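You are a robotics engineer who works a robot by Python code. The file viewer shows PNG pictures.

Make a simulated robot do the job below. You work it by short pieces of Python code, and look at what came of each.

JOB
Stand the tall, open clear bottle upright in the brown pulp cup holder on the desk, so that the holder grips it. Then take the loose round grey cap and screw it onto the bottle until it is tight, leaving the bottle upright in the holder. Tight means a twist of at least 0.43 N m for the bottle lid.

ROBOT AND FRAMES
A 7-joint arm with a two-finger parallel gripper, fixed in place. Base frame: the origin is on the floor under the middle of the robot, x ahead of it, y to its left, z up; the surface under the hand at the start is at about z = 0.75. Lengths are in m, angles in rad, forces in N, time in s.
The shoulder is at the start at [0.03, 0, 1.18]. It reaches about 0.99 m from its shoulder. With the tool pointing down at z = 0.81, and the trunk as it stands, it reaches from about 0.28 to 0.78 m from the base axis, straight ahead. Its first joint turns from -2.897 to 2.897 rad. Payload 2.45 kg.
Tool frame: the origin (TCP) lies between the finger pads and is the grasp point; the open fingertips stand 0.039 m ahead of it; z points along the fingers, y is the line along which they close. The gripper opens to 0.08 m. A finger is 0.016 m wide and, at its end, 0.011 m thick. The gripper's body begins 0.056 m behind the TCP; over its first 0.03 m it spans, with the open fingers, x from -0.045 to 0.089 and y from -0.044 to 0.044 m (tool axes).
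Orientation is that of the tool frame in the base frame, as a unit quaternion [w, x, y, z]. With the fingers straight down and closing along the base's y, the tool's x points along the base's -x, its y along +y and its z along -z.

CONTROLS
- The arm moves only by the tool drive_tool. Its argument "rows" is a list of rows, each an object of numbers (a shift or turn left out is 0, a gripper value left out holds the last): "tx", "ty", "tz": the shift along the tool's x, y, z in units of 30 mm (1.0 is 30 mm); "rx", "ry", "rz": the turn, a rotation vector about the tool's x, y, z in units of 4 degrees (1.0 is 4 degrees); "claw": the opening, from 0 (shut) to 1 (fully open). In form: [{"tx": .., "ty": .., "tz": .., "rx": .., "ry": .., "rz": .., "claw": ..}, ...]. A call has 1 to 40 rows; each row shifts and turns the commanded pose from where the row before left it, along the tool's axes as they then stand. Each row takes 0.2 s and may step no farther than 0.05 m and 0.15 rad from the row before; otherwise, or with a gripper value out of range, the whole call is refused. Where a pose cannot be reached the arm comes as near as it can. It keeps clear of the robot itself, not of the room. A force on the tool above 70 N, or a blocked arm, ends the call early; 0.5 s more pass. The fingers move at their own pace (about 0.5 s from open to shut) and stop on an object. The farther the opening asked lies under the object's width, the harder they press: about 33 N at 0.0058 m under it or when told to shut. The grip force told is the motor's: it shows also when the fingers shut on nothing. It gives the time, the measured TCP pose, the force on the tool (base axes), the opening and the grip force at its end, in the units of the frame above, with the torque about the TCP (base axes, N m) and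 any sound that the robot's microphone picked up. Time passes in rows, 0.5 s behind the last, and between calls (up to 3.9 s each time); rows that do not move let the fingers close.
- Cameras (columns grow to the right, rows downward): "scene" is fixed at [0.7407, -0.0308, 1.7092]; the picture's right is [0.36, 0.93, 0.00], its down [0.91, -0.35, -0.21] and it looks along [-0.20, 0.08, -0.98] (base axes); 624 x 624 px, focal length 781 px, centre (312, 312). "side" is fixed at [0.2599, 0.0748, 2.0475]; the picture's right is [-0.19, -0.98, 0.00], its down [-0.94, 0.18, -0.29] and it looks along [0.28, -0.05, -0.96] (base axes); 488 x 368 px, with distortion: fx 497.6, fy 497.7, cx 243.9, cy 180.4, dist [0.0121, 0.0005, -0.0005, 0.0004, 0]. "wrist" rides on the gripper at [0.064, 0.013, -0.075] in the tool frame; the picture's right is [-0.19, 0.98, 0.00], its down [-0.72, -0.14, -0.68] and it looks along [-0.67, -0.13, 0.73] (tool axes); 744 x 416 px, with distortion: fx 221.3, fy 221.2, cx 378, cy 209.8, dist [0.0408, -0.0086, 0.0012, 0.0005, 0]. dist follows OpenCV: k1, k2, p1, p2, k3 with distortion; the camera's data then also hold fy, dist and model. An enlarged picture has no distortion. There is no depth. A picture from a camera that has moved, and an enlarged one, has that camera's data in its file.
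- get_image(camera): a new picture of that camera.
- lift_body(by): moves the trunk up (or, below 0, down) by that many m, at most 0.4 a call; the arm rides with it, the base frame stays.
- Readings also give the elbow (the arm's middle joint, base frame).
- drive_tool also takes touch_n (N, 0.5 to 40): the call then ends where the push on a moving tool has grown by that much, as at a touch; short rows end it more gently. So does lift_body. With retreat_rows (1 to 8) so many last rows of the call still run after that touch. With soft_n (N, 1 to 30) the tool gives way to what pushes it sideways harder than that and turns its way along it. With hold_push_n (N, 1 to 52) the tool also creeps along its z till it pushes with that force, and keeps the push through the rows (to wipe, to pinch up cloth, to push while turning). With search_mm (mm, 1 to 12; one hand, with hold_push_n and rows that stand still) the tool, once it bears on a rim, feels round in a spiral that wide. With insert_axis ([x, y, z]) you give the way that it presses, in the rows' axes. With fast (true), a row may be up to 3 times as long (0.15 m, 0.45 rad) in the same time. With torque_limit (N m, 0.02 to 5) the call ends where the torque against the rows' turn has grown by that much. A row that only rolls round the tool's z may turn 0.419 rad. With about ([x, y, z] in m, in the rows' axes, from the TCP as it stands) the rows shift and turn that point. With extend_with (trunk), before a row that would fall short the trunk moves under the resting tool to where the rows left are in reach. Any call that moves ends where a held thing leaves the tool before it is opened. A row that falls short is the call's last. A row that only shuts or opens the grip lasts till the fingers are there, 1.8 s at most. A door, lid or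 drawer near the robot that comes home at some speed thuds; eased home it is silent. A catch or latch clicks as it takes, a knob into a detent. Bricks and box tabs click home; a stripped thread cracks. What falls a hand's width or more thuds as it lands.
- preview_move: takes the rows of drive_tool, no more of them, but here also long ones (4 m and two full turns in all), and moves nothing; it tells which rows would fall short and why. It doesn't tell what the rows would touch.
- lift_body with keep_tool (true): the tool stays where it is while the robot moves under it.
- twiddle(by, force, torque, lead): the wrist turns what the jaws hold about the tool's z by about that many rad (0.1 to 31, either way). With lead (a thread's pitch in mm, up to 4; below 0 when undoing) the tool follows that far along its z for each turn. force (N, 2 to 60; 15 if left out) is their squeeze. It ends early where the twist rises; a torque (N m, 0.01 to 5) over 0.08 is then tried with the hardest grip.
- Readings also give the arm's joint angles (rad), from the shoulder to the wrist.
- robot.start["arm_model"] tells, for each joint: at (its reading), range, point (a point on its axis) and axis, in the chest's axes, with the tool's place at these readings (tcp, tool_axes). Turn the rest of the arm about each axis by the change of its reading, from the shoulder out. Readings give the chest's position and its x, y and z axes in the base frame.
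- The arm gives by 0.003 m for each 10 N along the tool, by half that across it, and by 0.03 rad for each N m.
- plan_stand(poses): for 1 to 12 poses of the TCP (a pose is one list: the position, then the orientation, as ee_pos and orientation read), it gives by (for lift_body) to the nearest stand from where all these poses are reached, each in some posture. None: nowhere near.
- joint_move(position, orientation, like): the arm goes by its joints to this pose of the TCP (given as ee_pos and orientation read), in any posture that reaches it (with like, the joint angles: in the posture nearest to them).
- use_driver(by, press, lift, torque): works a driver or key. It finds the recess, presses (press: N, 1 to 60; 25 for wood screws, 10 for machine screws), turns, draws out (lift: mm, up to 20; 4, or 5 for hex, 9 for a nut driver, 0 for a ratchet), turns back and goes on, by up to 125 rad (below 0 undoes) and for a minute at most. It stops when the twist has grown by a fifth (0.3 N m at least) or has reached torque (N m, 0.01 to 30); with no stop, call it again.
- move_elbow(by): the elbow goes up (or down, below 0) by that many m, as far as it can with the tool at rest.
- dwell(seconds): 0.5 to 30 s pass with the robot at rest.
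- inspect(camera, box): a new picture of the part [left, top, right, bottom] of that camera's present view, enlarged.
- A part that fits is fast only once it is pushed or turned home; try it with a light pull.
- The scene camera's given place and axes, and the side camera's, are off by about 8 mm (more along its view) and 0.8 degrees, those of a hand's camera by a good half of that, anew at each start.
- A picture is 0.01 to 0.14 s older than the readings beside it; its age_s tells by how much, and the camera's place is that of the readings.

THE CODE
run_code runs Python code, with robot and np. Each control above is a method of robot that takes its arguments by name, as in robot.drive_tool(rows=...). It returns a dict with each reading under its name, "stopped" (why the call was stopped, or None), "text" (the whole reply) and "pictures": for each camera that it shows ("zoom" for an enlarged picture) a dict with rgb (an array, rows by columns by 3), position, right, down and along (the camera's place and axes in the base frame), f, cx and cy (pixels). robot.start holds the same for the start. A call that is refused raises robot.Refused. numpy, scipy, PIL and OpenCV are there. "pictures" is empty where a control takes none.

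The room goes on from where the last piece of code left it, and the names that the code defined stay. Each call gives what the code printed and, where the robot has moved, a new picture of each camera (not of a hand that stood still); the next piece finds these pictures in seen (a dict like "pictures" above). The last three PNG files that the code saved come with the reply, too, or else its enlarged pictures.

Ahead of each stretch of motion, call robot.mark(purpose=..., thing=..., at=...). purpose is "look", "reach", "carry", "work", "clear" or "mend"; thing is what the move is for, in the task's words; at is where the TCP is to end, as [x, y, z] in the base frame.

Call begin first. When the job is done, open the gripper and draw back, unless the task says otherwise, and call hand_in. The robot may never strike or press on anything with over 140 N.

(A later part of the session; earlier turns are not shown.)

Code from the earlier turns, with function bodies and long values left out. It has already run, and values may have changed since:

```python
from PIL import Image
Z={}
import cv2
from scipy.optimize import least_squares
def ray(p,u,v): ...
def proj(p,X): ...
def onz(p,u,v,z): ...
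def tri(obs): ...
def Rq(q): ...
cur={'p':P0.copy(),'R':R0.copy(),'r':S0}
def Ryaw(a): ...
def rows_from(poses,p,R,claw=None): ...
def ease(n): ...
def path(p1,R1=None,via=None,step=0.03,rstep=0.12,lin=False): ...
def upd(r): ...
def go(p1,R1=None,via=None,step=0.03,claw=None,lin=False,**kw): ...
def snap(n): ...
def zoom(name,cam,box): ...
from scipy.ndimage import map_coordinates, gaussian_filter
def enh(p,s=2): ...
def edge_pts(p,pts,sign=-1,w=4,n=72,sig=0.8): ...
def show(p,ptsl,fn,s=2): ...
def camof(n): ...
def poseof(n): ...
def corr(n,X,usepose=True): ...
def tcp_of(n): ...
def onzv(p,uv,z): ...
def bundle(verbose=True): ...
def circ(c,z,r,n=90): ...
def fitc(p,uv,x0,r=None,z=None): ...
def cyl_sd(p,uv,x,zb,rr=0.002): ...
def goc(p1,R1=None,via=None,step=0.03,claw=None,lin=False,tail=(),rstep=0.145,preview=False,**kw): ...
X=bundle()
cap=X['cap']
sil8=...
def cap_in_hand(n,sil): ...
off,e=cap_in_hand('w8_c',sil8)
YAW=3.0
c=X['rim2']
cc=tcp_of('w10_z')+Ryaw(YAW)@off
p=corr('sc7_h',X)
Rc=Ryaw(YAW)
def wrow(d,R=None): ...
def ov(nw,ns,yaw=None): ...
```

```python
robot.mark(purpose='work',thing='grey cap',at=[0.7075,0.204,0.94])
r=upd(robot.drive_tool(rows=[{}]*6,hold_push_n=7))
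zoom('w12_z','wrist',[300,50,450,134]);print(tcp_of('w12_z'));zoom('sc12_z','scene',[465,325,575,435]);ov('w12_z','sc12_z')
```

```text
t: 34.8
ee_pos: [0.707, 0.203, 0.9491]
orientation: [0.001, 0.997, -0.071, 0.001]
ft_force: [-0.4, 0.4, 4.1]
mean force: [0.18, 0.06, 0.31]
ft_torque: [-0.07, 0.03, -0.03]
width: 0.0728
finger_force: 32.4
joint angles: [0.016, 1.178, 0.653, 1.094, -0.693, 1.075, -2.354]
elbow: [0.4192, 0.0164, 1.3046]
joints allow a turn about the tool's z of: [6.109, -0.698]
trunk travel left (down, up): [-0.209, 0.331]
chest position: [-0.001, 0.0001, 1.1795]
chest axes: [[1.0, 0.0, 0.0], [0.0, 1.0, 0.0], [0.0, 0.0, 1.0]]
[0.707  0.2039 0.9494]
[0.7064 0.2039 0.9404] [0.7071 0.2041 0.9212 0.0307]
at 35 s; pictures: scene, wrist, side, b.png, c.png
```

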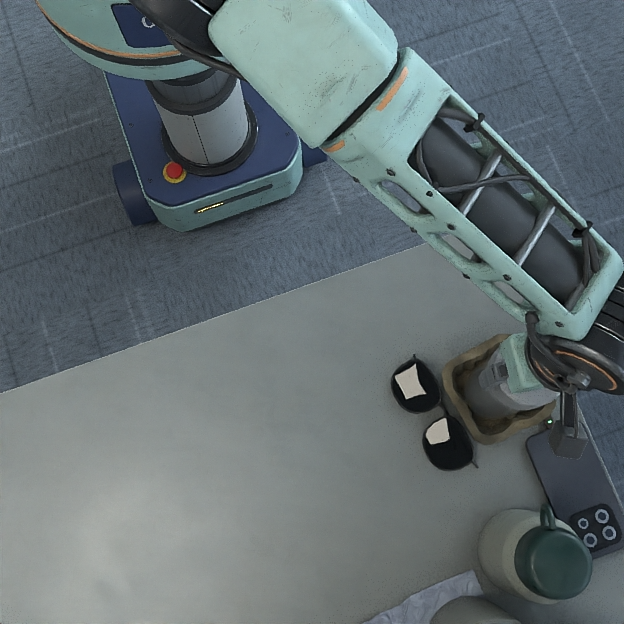

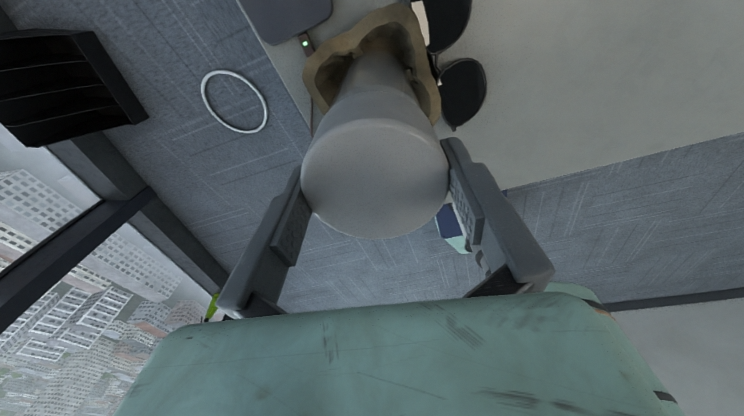

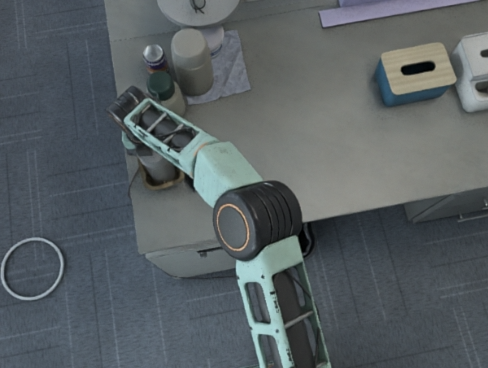

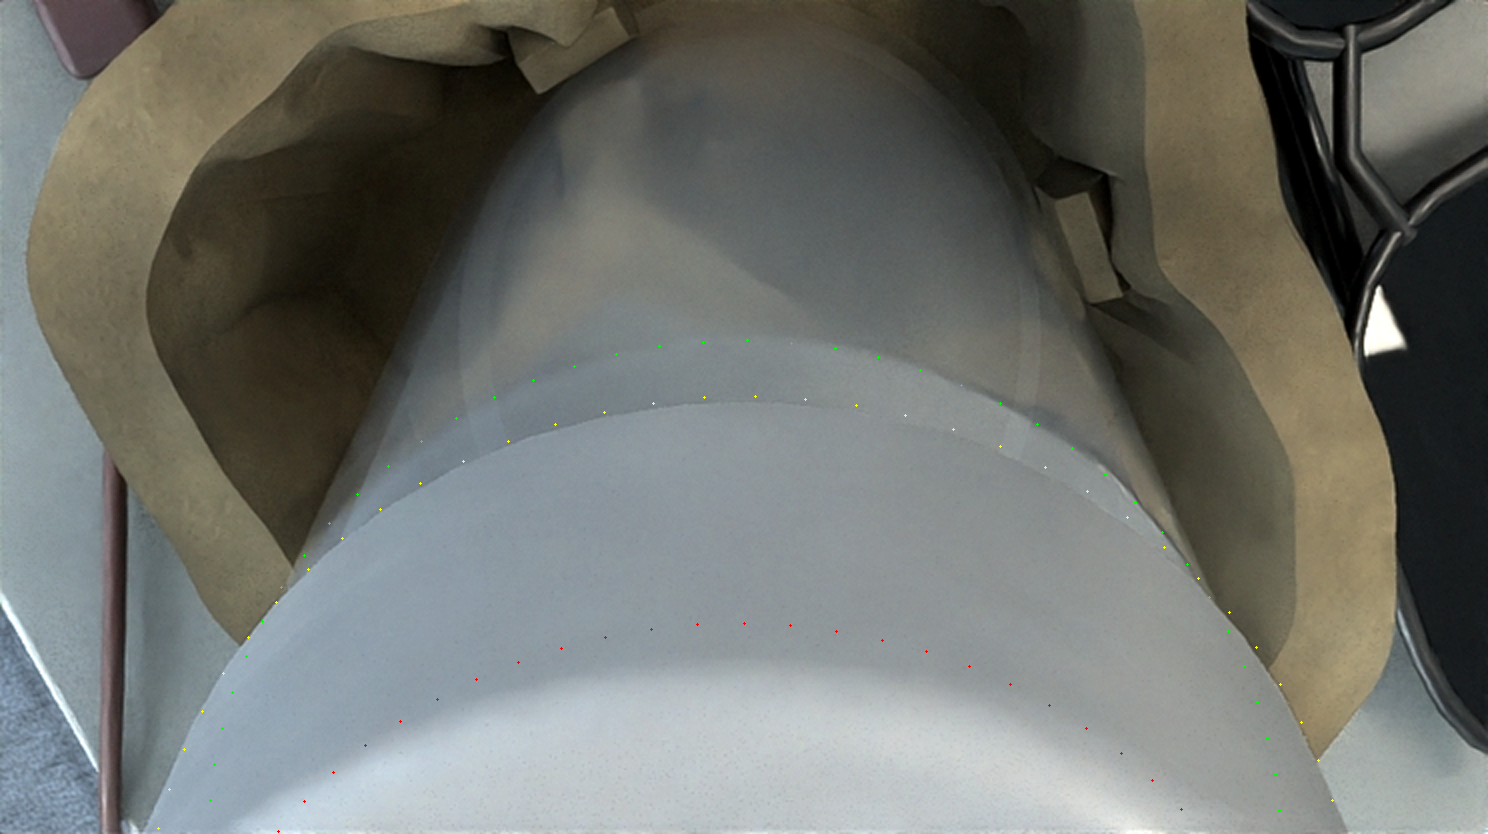

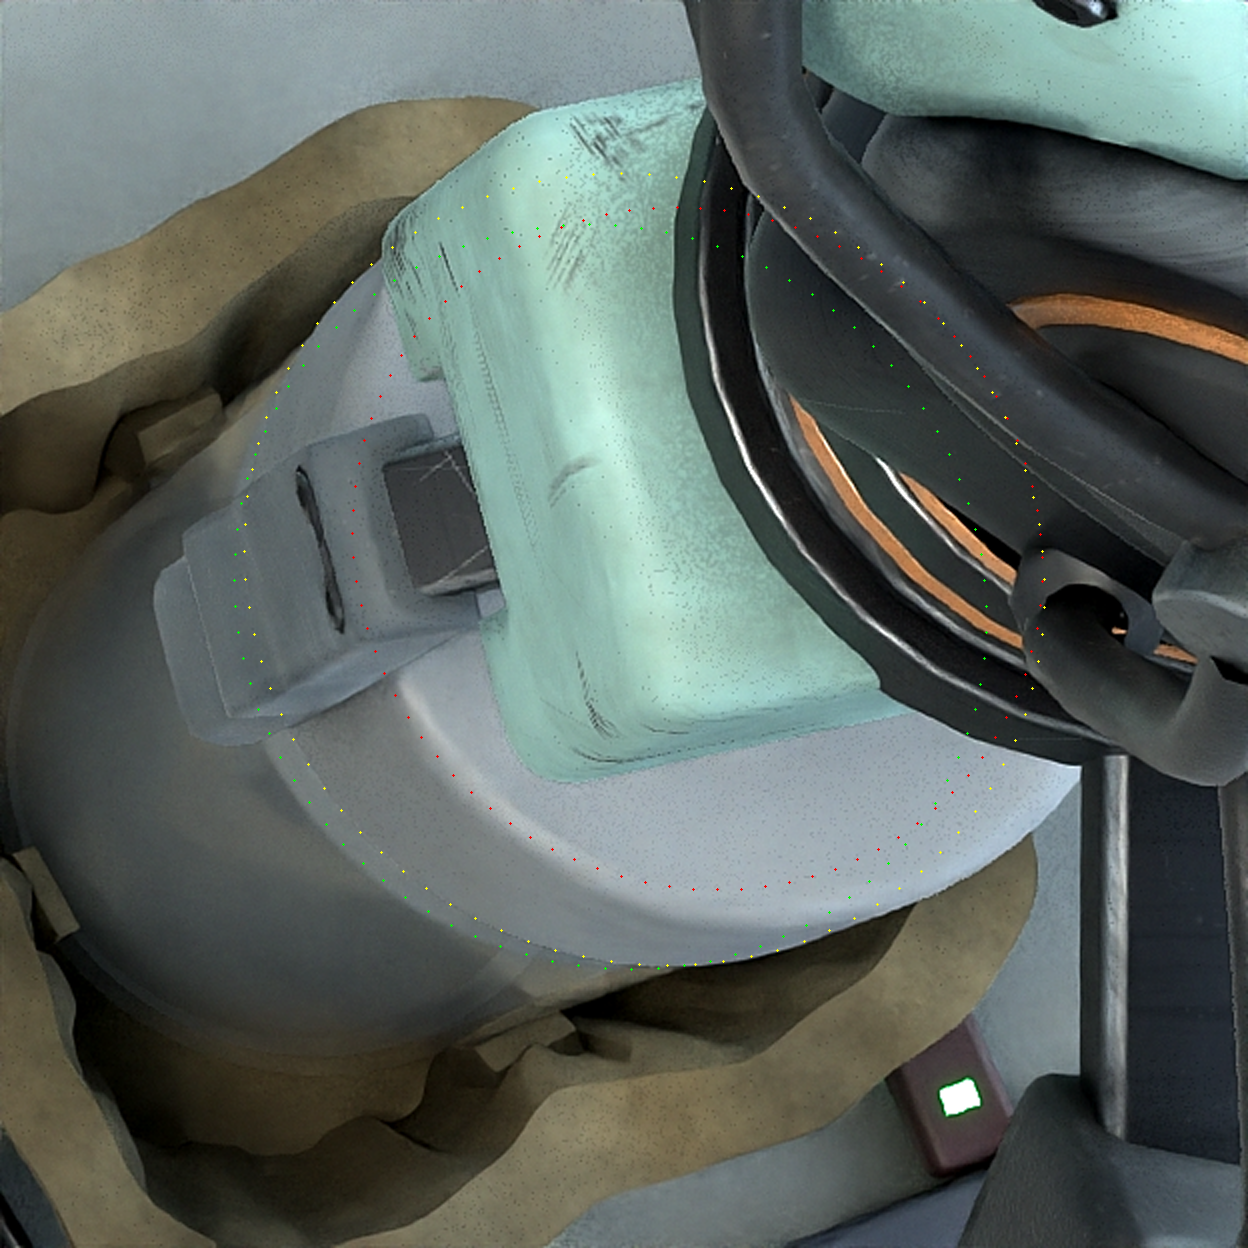

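```python
robot.mark(purpose='work',thing='grey cap',at=[0.707,0.204,0.946])
U=np.radians(4)
AB=[float(off[0]),float(off[1]),0.0]
rows=[{}]*2+[{'rz':0.1/U}]+[{'rz':0.2/U}]*12+[{'rz':0.1/U}]
r=upd(robot.drive_tool(rows=rows,hold_push_n=10,torque_limit=0.25,about=AB))
def yaw(): 
    R=cur['R']@Ryaw(0).T; return np.arctan2(R[1,0],R[0,0])
zoom('w13_z','wrist',[200,5,560,250]);print(tcp_of('w13_z'),yaw());zoom('sc13_h','scene',[425,315,575,465]);
```

```text
t: 38.5
ee_pos: [0.7065, 0.2041, 0.9481]
orientation: [0.001, -0.201, 0.98, 0.001]
ft_force: [-0.2, -0.1, 8.3]
ft_torque: [0.21, 0.03, 0.1]
width: 0.0728
finger_force: 32.6
joint angles: [-0.227, 1.087, 0.127, 1.1, -0.134, 0.96, -0.04]
elbow: [0.3965, 0.0916, 1.3324]
joints allow a turn about the tool's z of: [3.491, -3.316]
trunk travel left (down, up): [-0.209, 0.331]
chest position: [-0.0011, 0.0001, 1.1794]
chest axes: [[1.0, 0.0, 0.0001], [0.0, 1.0, 0.0], [-0.0001, 0.0, 1.0]]
[0.7069 0.2033 0.948 ] 0.4045912037728193
at 38 s; pictures: scene, wrist, side, 076_zoom.png, 077_zoom.png
```

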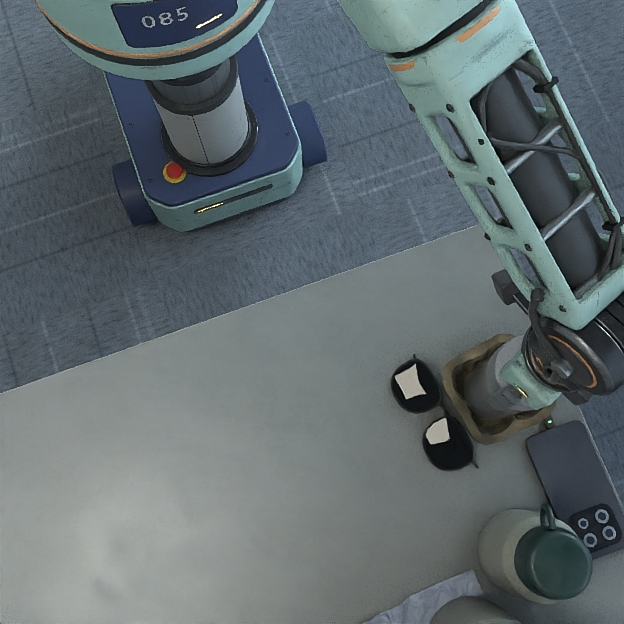

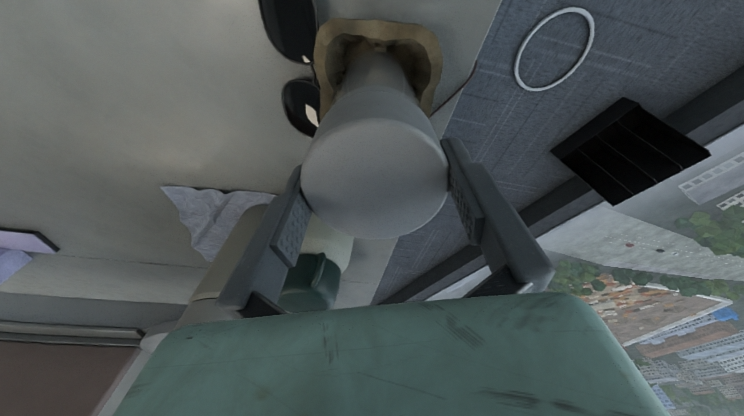

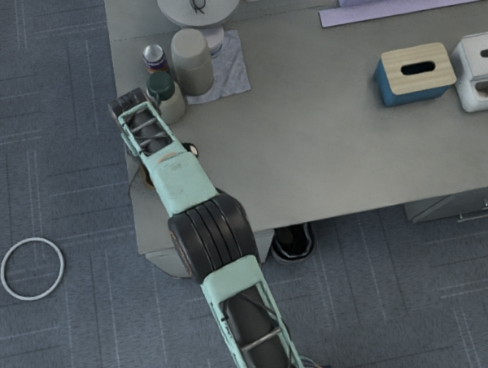

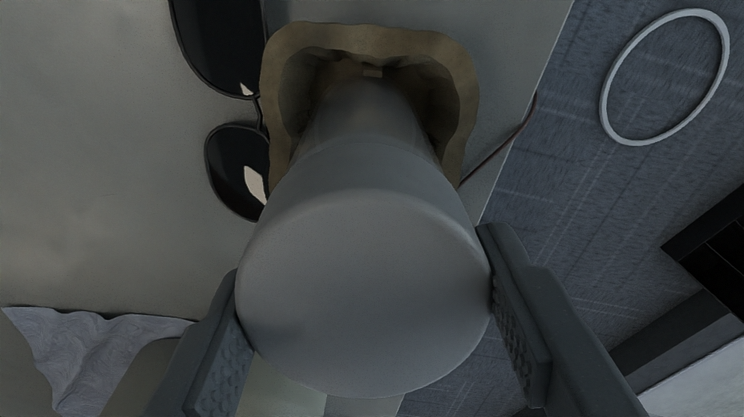

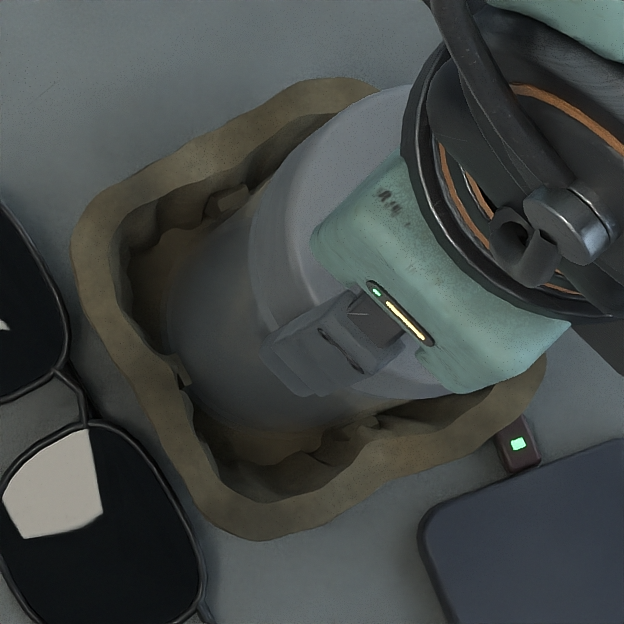

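```python
robot.mark(purpose='work',thing='grey cap',at=[0.707,0.204,0.946])
rows=[{'rz':0.08/U}]+[{'rz':0.13/U}]*23+[{'rz':0.08/U}]
r=upd(robot.drive_tool(rows=rows,hold_push_n=20,torque_limit=0.25,about=AB))
zoom('w14_z','wrist',[200,5,560,250]);print(tcp_of('w14_z'),yaw());zoom('sc14_h','scene',[425,315,575,465]);
```

```text
t: 44.0
ee_pos: [0.708, 0.2042, 0.9463]
orientation: [0.002, 0.98, 0.197, 0.001]
ft_force: [-1.5, -1.2, 20.3]
ft_torque: [-0.19, 0.3, 0.11]
width: 0.0728
finger_force: 32.4
joint angles: [-0.546, 1.155, -0.527, 1.087, 0.562, 1.031, 2.747]
elbow: [0.3694, 0.1825, 1.3144]
joints allow a turn about the tool's z of: [0.349, -6.283]
trunk travel left (down, up): [-0.209, 0.331]
chest position: [-0.0011, -0.0007, 1.1807]
chest axes: [[1.0, 0.0, 0.001], [0.0, 1.0, 0.0003], [-0.001, -0.0003, 1.0]]
[0.7078 0.2044 0.946 ] -2.7448370641270974
at 44 s; pictures: scene, wrist, side, 080_zoom.png, 081_zoom.png
```

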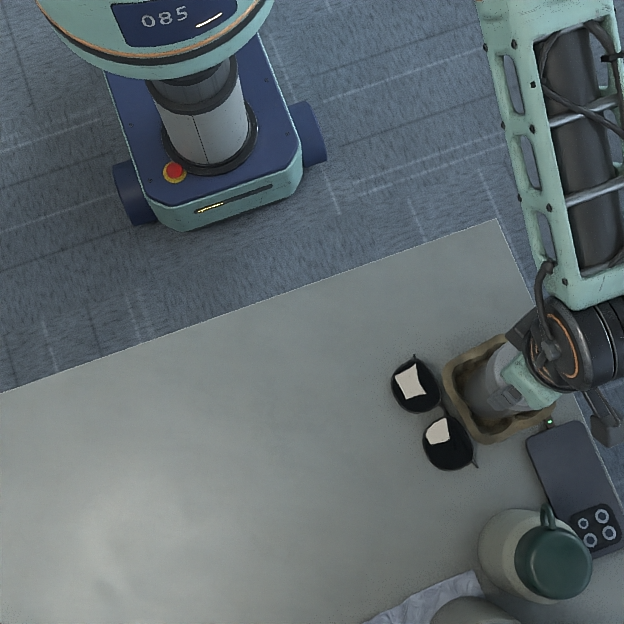

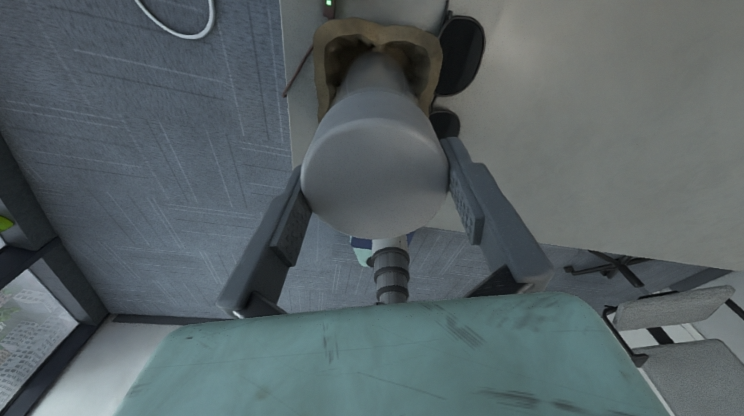

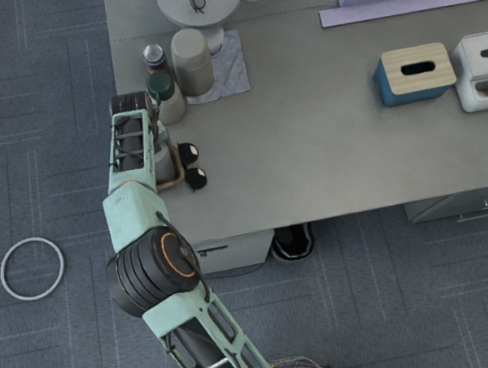

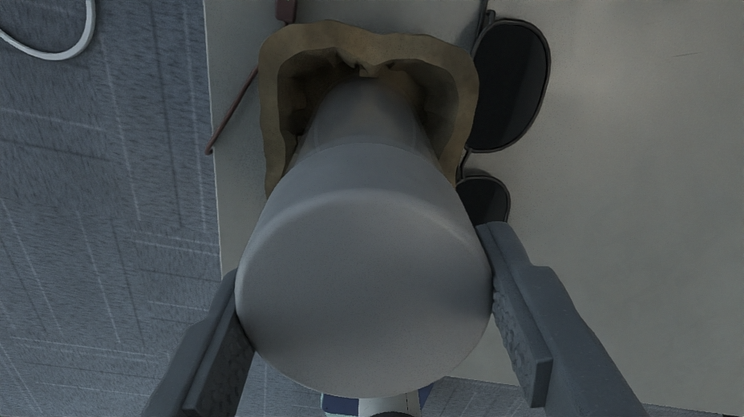

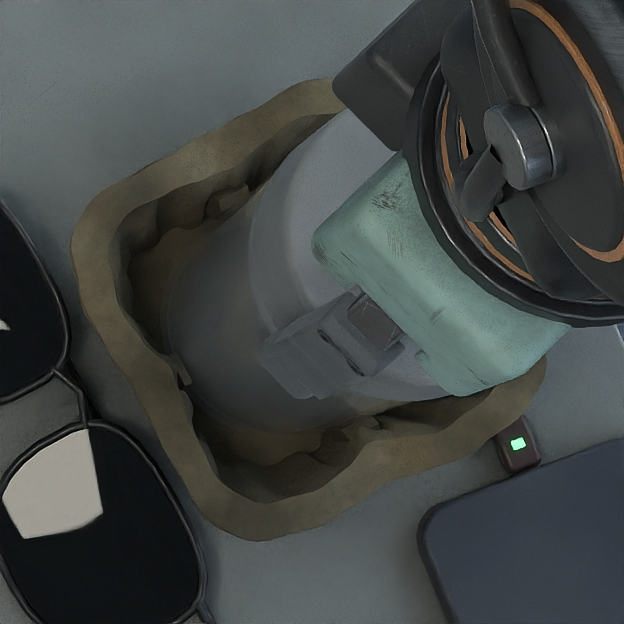

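```python
robot.mark(purpose='work',thing='grey cap',at=[0.7072,0.2041,0.946])
r=upd(robot.drive_tool(rows=[{'tz':-0.004/0.03},{'tz':-0.003/0.03,'claw':1.0},{'claw':1.0}]))
zoom('w15_c','wrist',[210,85,540,270]);print(tcp_of('w15_c'),yaw());zoom('sc15_h','scene',[425,315,575,465])
show(Z['w15_c'],[sil8],'a.png')
```

```text
t: 44.8
ee_pos: [0.7072, 0.2038, 0.9415]
orientation: [0.002, 0.981, 0.193, 0.001]
ft_force: [0.4, -0.4, -0.1]
ft_torque: [-0.02, 0.01, 0.03]
width: 0.08
finger_force: 0.0
joint angles: [-0.548, 1.154, -0.527, 1.098, 0.564, 1.023, 2.752]
elbow: [0.3678, 0.1832, 1.3143]
joints allow a turn about the tool's z of: [0.349, -6.283]
trunk travel left (down, up): [-0.208, 0.332]
chest position: [0.0013, 0.0, 1.1798]
chest axes: [[1.0, 0.0, -0.0007], [0.0, 1.0, -0.0002], [0.0007, 0.0002, 1.0]]
[0.7071 0.2042 0.9419] -2.753075918201466
at 45 s; pictures: scene, wrist, side, a.png
```

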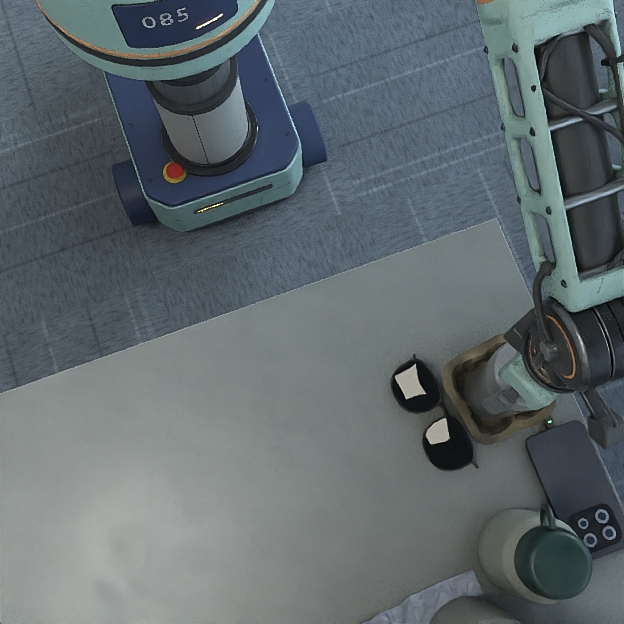

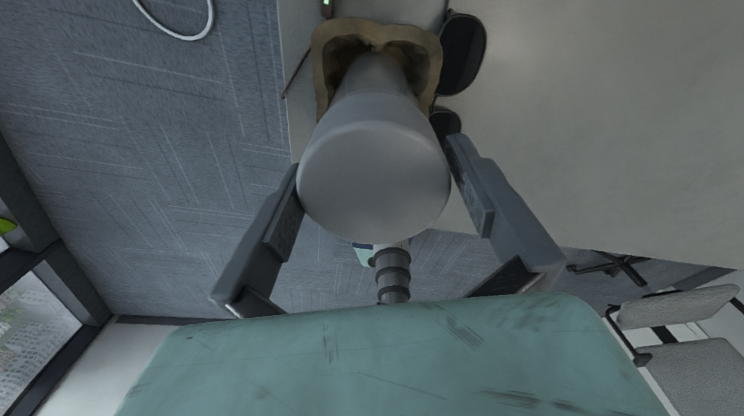

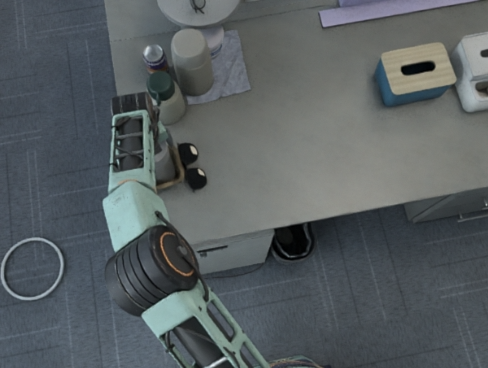

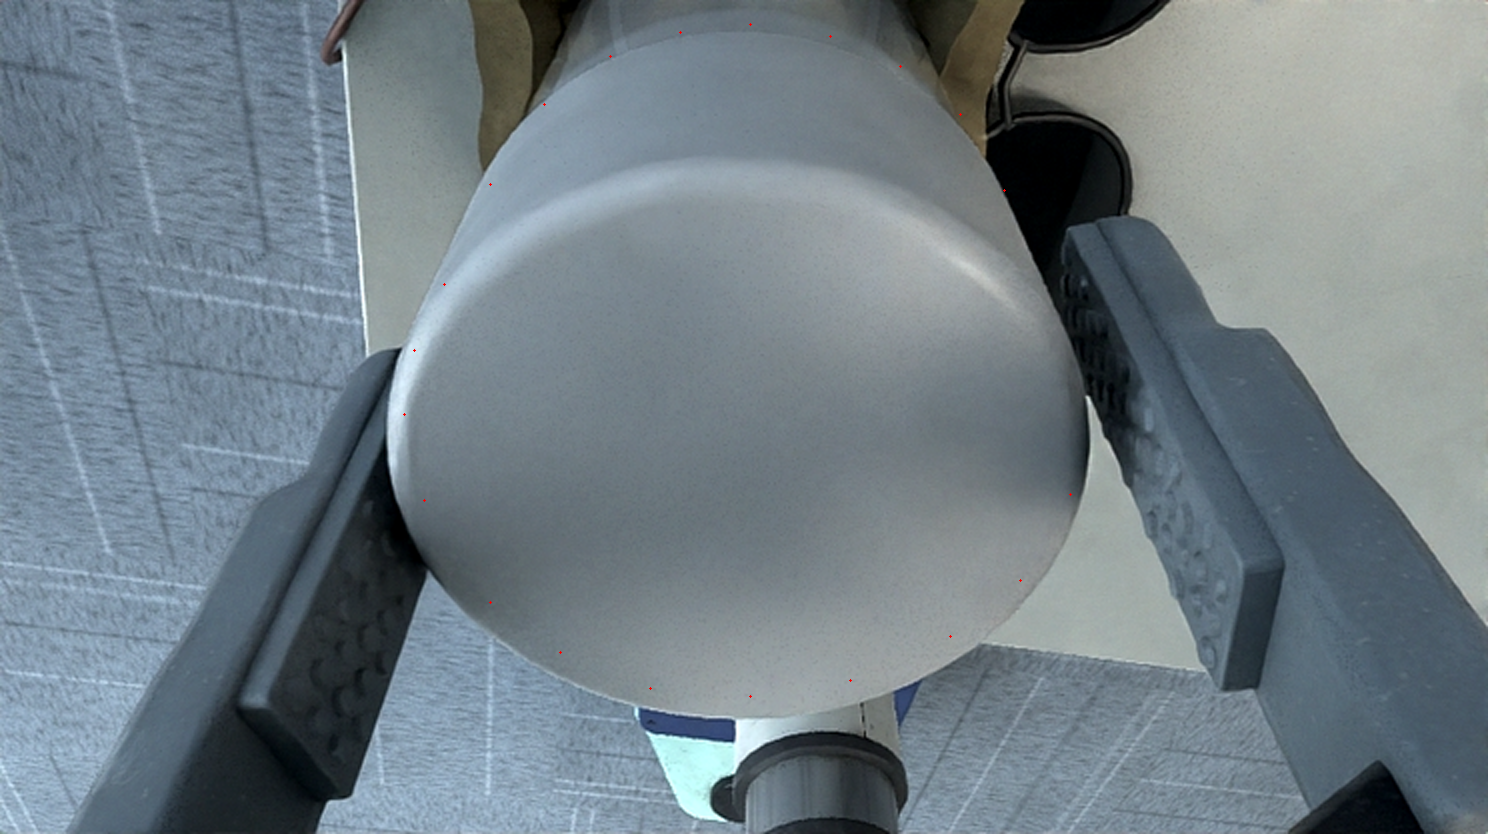

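```python
sil15=np.array([(387,430),(400,350),(435,275),(480,180),(530,115),(600,66),(670,39),(740,30),(820,39),(890,66),(950,112),(1000,188),(1040,278),(1089,440),(1072,520),(1020,610),(950,665),(850,705),(750,718),(650,707),(560,675),(490,634),(425,565)])/2
o2,e=cap_in_hand('w15_c',sil15);print(o2,e,tcp_of('w15_c')+cur['R']@o2)
assert np.linalg.norm(o2[:2])<0.002
robot.mark(purpose='work',thing='grey cap',at=[0.7072,0.2041,0.942])
back=[0.25]+[0.33]*11+[0.2]
rows=[{'tx':float(o2[0]/0.03),'ty':float(o2[1]/0.03),'rz':-0.12/U}]+[{'rz':-a/U} for a in back]
r=upd(robot.drive_tool(rows=rows))
print(yaw())
if not r['stopped']:
    r=upd(robot.drive_tool(rows=[{'claw':0.0}]))
zoom('w16_c','wrist',[210,85,540,270]);print(tcp_of('w16_c'),yaw());zoom('sc16_h','scene',[425,315,575,465])
show(Z['w16_c'],[sil15],'a.png');show(Z['sc16_h'],[],'b.png',1)
```

```text
[ 0.0004 -0.0004  0.0047] 0.8419267099131548 [0.7073 0.2046 0.9372]
t: 48.0
ee_pos: [0.7063, 0.2048, 0.9431]
orientation: [0.001, -0.663, 0.749, -0.001]
ft_force: [0.6, 0.2, -0.7]
ft_torque: [0.01, -0.02, -0.02]
width: 0.08
finger_force: 0.0
joint angles: [-0.127, 1.115, 0.333, 1.1, -0.361, 0.977, -0.963]
elbow: [0.4065, 0.0584, 1.3238]
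joints allow a turn about the tool's z of: [4.538, -2.269]
trunk travel left (down, up): [-0.208, 0.332]
chest position: [0.0008, -0.0002, 1.18]
chest axes: [[1.0, 0.0, -0.0003], [0.0, 1.0, 0.0001], [0.0003, -0.0001, 1.0]]
1.4491338298696672
t: 49.2
ee_pos: [0.7071, 0.205, 0.9418]
orientation: [0.001, -0.663, 0.749, -0.001]
ft_force: [0.3, -0.3, -0.2]
mean force: [-0.29, 0.15, 0.03]
ft_torque: [0.0, 0.03, -0.01]
width: 0.0729
finger_force: 33.3
joint angles: [-0.129, 1.119, 0.333, 1.096, -0.361, 0.979, -0.962]
elbow: [0.406, 0.0596, 1.3224]
joints allow a turn about the tool's z of: [4.538, -2.269]
trunk travel left (down, up): [-0.208, 0.332]
chest position: [0.0009, -0.0001, 1.18]
chest axes: [[1.0, 0.0, -0.0005], [0.0, 1.0, -0.0001], [0.0005, 0.0001, 1.0]]
[0.7074 0.205  0.9412] 1.4491338298696672
at 49 s; pictures: scene, wrist, side, a.png, b.png
```

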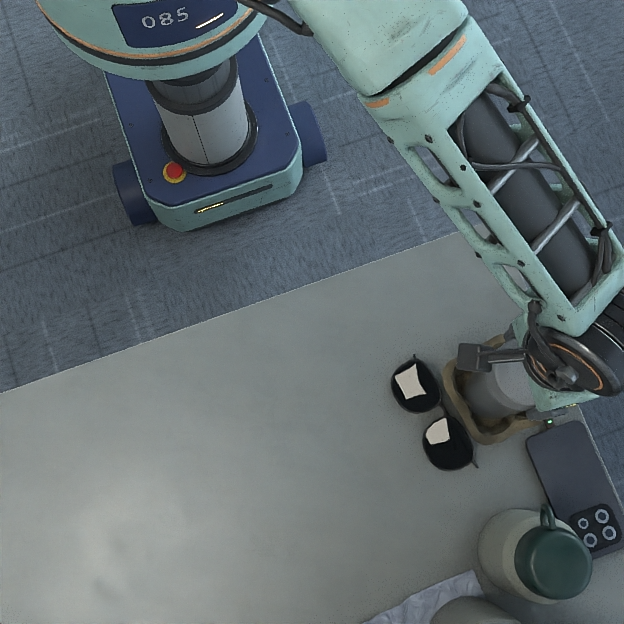

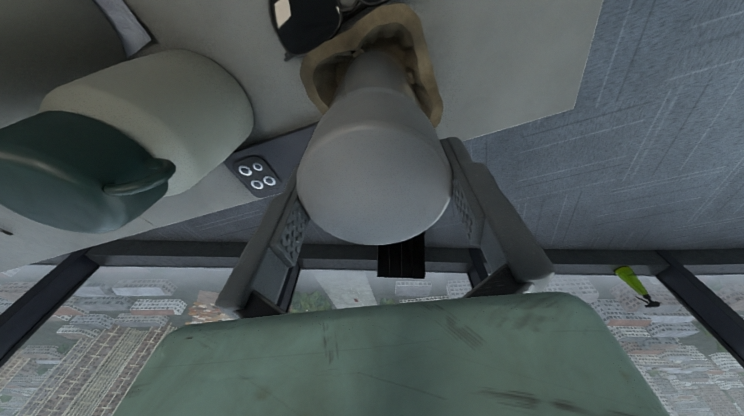

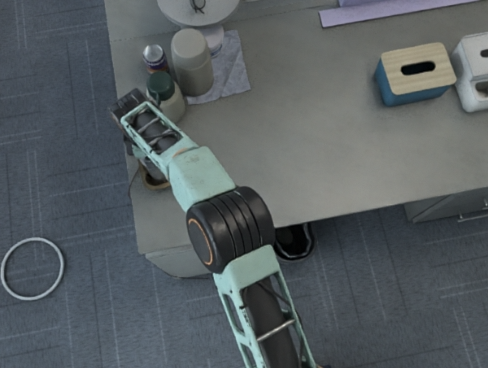

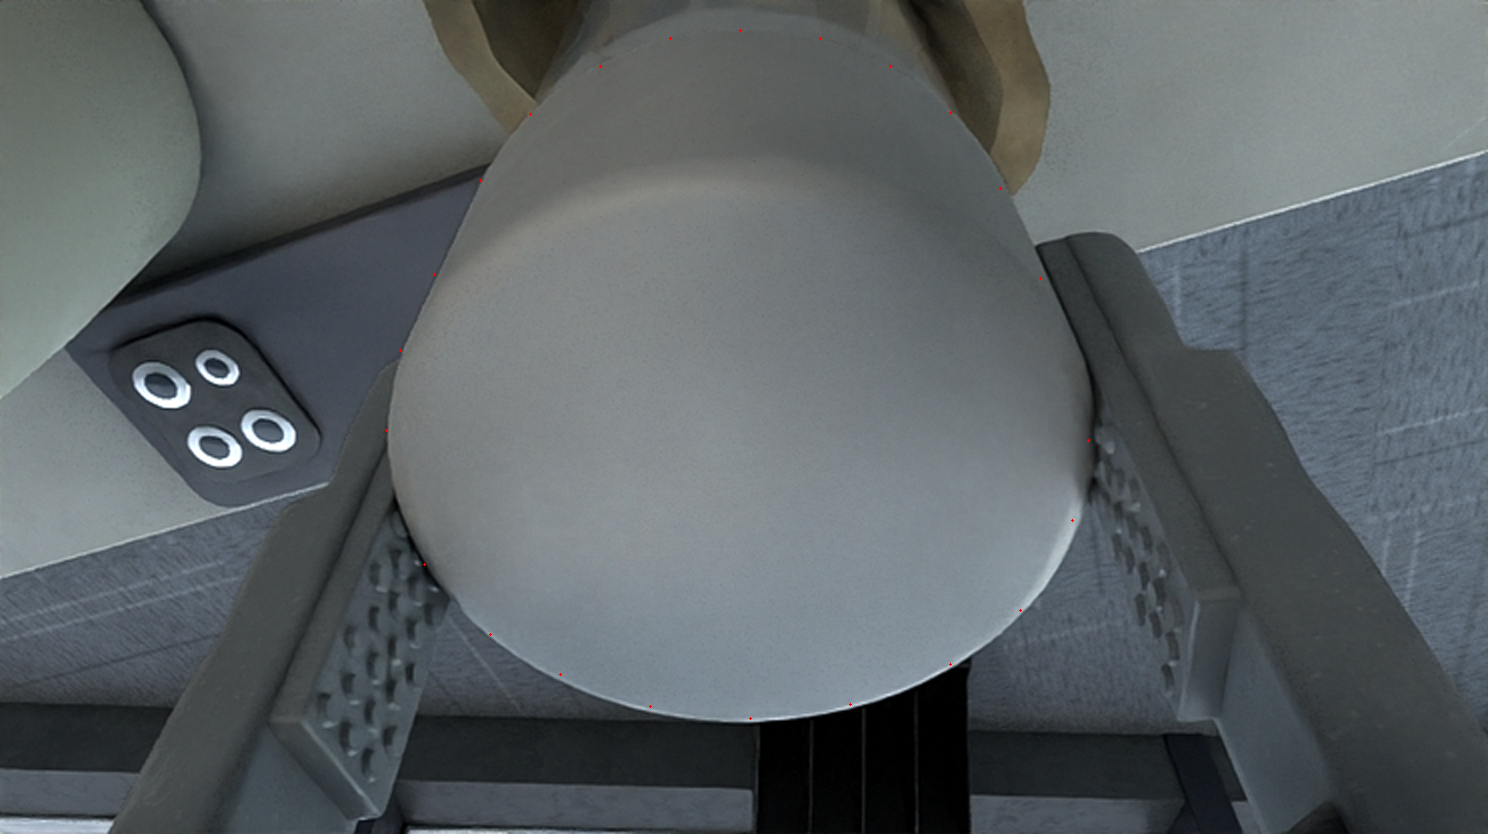

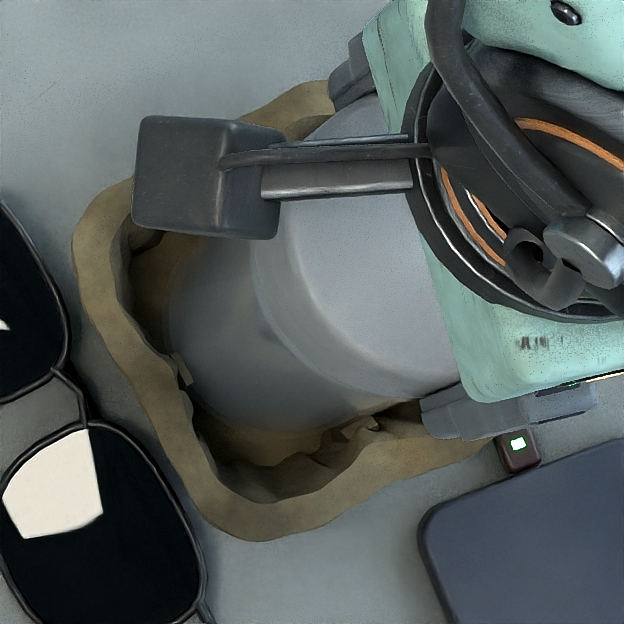

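```python
robot.mark(purpose='work',thing='grey cap',at=[0.7073,0.2046,0.940])
rows=[{'rz':0.05/U}]+[{'rz':0.12/U}]*34+[{'rz':0.06/U}]
r=upd(robot.drive_tool(rows=rows,hold_push_n=25,torque_limit=0.35))
zoom('w17_z','wrist',[200,5,560,250]);print(tcp_of('w17_z'),yaw());zoom('sc17_h','scene',[425,315,575,465]);
```

```text
t: 61.3
ee_pos: [0.7066, 0.2053, 0.9401]
orientation: [0.003, 0.979, 0.202, 0.001]
ft_force: [-0.6, -0.2, 24.9]
ft_torque: [-0.09, 0.27, 0.25]
width: 0.0729
finger_force: 32.0
joint angles: [-0.552, 1.168, -0.534, 1.079, 0.571, 1.03, 2.737]
elbow: [0.3709, 0.1845, 1.3101]
joints allow a turn about the tool's z of: [0.349, -6.283]
trunk travel left (down, up): [-0.208, 0.332]
chest position: [-0.0021, -0.0008, 1.1789]
chest axes: [[1.0, 0.0, 0.0014], [0.0, 1.0, 0.0003], [-0.0014, -0.0003, 1.0]]
[0.7072 0.206  0.9405] -2.7346353206114427
at 61 s; pictures: scene, wrist, side, 093_zoom.png, 094_zoom.png
```

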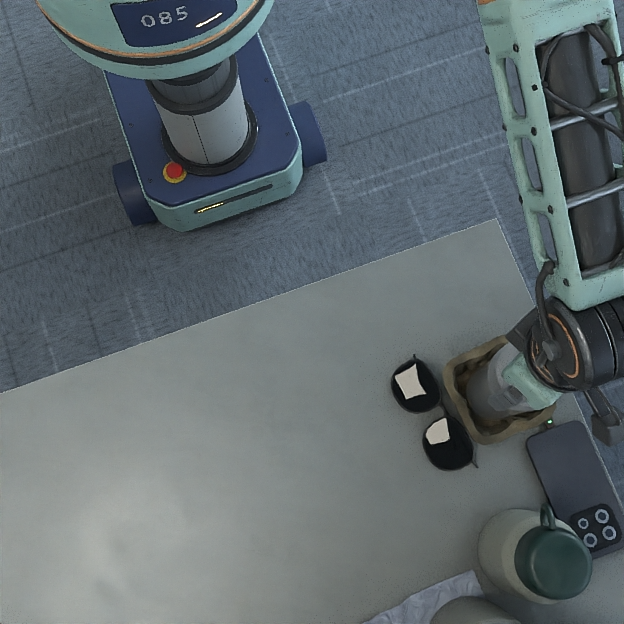

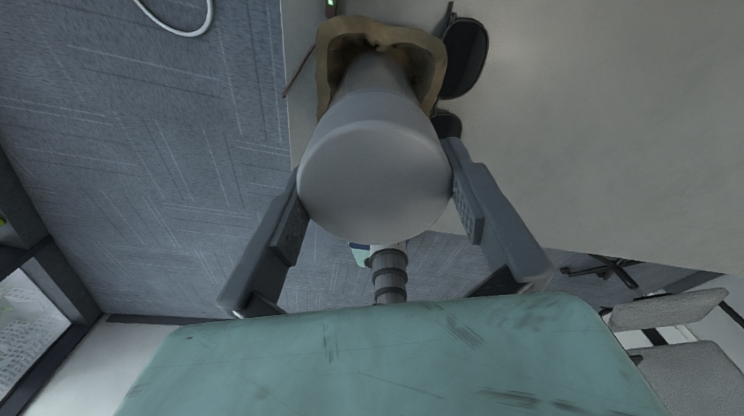

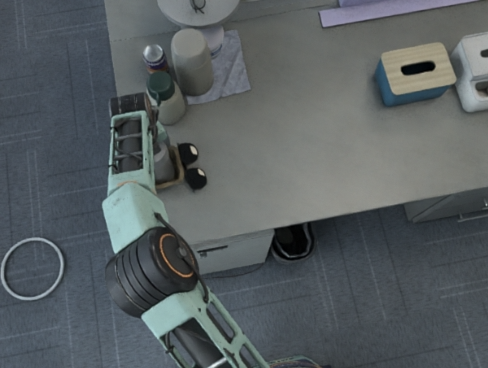

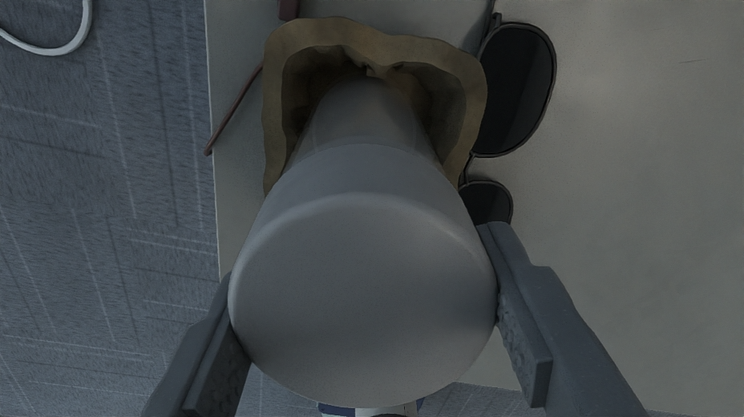

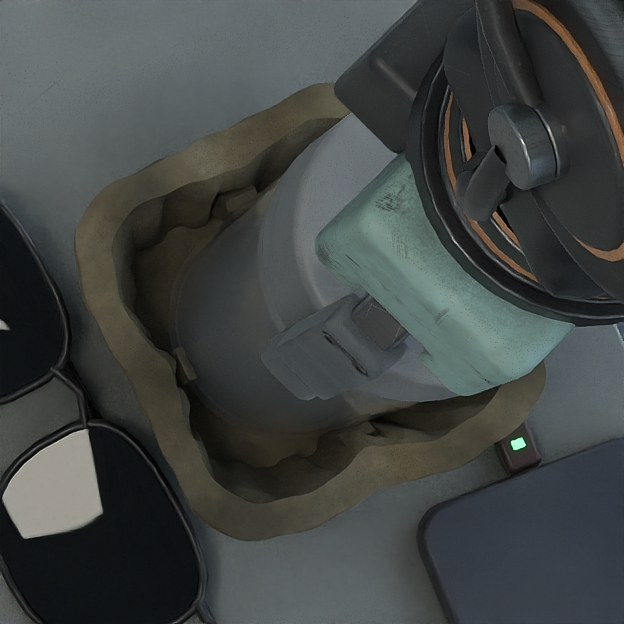

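```python
zoom('w17_c','wrist',[210,85,540,270])
def auto_sil(n,o):
    p=corr(n,X);cc=tcp_of(n)+Z[n]['R']@o;h=cap[2]-cap[4];r_=cap[3];rr=0.002
    from scipy.spatial import ConvexHull
    Q=proj(p,np.vstack([circ(cc,cc[2]-h,r_,120),circ(cc,cc[2]-rr,r_,120),circ(cc,cc[2]-0.3*rr,r_-0.3*rr,120),circ(cc,cc[2],r_-rr,120)]))
    hl=ConvexHull(Q);g=gaussian_filter(p['rgb'].astype(float),(0.8,0.8,0));out=[]
    for sm,eq in zip(hl.simplices,hl.equations):
        c=Q[sm].mean(0)-0.5;nn=eq[:2];s=np.arange(-6,6.01,0.25);tg=np.array([-nn[1],nn[0]])
        pr=np.array([np.mean([map_coordinates(g[...,ch],[(c+k*tg)[1]+s*nn[1],(c+k*tg)[0]+s*nn[0]],order=1) for k in(-2,0,2)],0) for ch in range(3)])
        d=np.linalg.norm(np.gradient(gaussian_filter(pr,(0,2)),axis=1),axis=0)*4;i=np.argmax(d)
        if 0<i<len(s)-1 and d[i]>2: out.append(c+s[i]*nn+0.5)
    return np.array(out)
def rel_pose(na,nb,zt=0.752):
    # static features at their approximate heights: solve camera b's shift relative to camera a
    a,b=corr(na,X),corr(nb,X)
    ga=cv2.cvtColor(enh(a,1),cv2.COLOR_RGB2GRAY);gb=cv2.cvtColor(enh(b,1),cv2.COLOR_RGB2GRAY)
    return ga,gb
for n,o in (('w14_z',off),('w15_c',o2),('w16_c',np.array([0,0,0.004])),('w17_c',np.array([0,0,0.004])),('w17_z',np.array([0,0,0.004]))):
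    s_=auto_sil(n,o);p=corr(n,X);t=tcp_of(n);h=cap[2]-cap[4]
    f=least_squares(lambda x:cyl_sd(p,s_,np.r_[t+x/1000,cap[3]],t[2]+x[2]/1000-h),[0.5,0.5,-6.],diff_step=1e-3,loss='soft_l1')
    cw=t+f.x/1000
    print(n,'cap top',cw,'rel cam',Z[n]['R'].T@(cw-p['position']),len(s_))
A=enh(Z['w15_c'],3)[:240,600:1650];B=enh(Z['w16_c'],3)[:240,600:1650];C=enh(Z['w17_c'],3)[:240,600:1650]
Image.fromarray(np.vstack([A,B,C])).save('a.png')
Image.fromarray(np.hstack([enh(Z['sc14_h'],2)[200:1100,100:900],enh(Z['sc17_h'],2)[200:1100,100:900]])).save('b.png')
for n in ('w15_c','w16_c','w17_c'):
    g=Z[n]['rgb'].astype(float)[0:26,358:386].mean((1,2));print(n,np.round(np.diff(g),1))
```

```text
w14_z cap top [0.7074 0.2041 0.9368] rel cam [-0.0674 -0.0143  0.0852] 124
w15_c cap top [0.7072 0.2046 0.9373] rel cam [-0.0666 -0.0148  0.0807] 124
w16_c cap top [0.7073 0.2045 0.9374] rel cam [-0.0664 -0.0143  0.0799] 112
w17_c cap top [0.7078 0.2058 0.9367] rel cam [-0.0665 -0.014   0.08  ] 123
w17_z cap top [0.7078 0.2057 0.9367] rel cam [-0.0665 -0.0139  0.0799] 124
w15_c [-0.6 -0.2 -1.1  1.9  2.6  1.8  0.6  0.2 -0.  -0.1 -0.4  0.   0.2  0.1
 -0.5  6.2  1.4 -0.1  0.1  0.2  0.   1.1  0.  -0.  -0.1]
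w16_c [-0.2 -0.7  1.   3.1  2.7  1.9  0.8  0.   0.3 -0.2  0.   0.5 -0.1  0.8
 -2.3 -1.8 -0.3  0.3 -0.1  0.5 -0.2  0.3  0.   0.4 -0. ]
w17_c [-1.6 -0.5  0.4  3.2  1.9  1.4  0.5  0.1 -0.3  0.  -0.   0.2 -1.1  2.2
  7.9  0.2 -0.2 -0.  -0.1  0.2 -0.2  0.5 -0.  -0.  -0.1]
at 61 s; pictures: a.png, b.png
```

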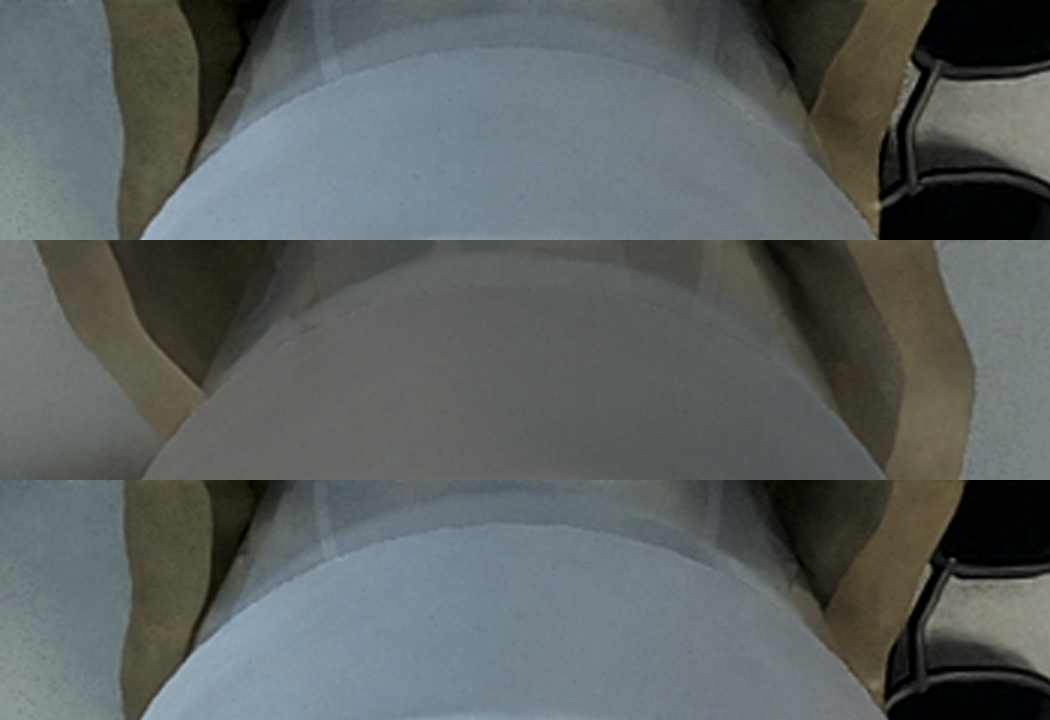

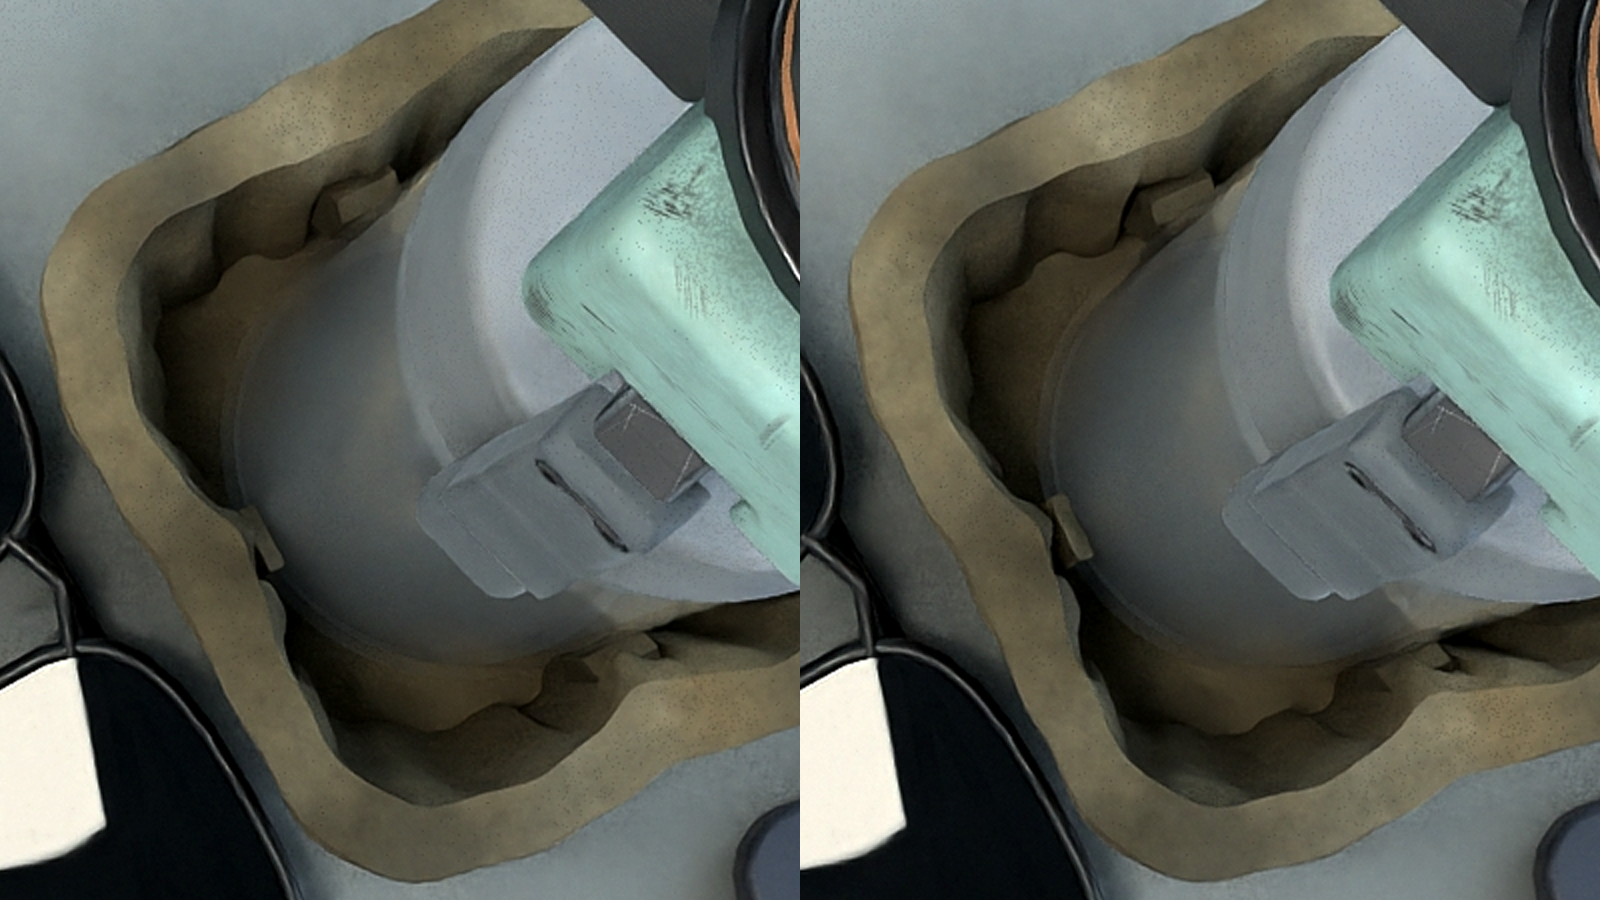

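```python
robot.mark(purpose='work',thing='grey cap',at=[0.7073,0.2055,0.940])
r=upd(robot.drive_tool(rows=[{'tz':0.0032/0.03}]*4))
if not r['stopped'] and cur['p'][2]>0.937 and 38<r['ft_force'][2]<58:
    r=upd(robot.drive_tool(rows=[{'rz':0.04/U}]*7,hold_push_n=50,torque_limit=0.45))
zoom('w18_z','wrist',[200,5,560,250]);print(tcp_of('w18_z'),yaw());zoom('sc18_h','scene',[425,315,575,465]);
```

```text
t: 62.2
ee_pos: [0.707, 0.2053, 0.9398]
orientation: [0.002, 0.98, 0.2, 0.003]
ft_force: [-3.1, -0.5, 45.5]
ft_torque: [-0.09, 0.41, 0.11]
width: 0.0729
finger_force: 32.3
joint angles: [-0.55, 1.175, -0.534, 1.072, 0.572, 1.03, 2.744]
elbow: [0.37, 0.1881, 1.3052]
joints allow a turn about the tool's z of: [0.349, -6.283]
trunk travel left (down, up): [-0.208, 0.332]
chest position: [-0.0036, -0.0006, 1.1802]
chest axes: [[1.0, 0.0, 0.0028], [0.0, 1.0, 0.0008], [-0.0028, -0.0008, 1.0]]
t: 65.0
ee_pos: [0.7095, 0.2057, 0.94]
orientation: [0.001, 0.993, 0.118, 0.0]
ft_force: [-2.1, -0.1, 4.1]
ft_torque: [-0.03, 0.2, 0.0]
width: 0.0729
finger_force: 32.7
joint angles: [-0.56, 1.176, -0.564, 1.07, 0.602, 1.045, 2.897]
elbow: [0.369, 0.184, 1.3018]
joints allow a turn about the tool's z of: [0.175, -6.283]
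trunk travel left (down, up): [-0.209, 0.331]
chest position: [-0.0009, 0.001, 1.179]
chest axes: [[1.0, 0.0, 0.0003], [0.0, 1.0, 0.0001], [-0.0003, -0.0001, 1.0]]
stopped in row 6: the torque grew by the amount asked; the commanded pose is now the measured one
[0.7097 0.2062 0.9402] -2.905038541785646
at 65 s; pictures: scene, wrist, side, 099_zoom.png, 100_zoom.png
```

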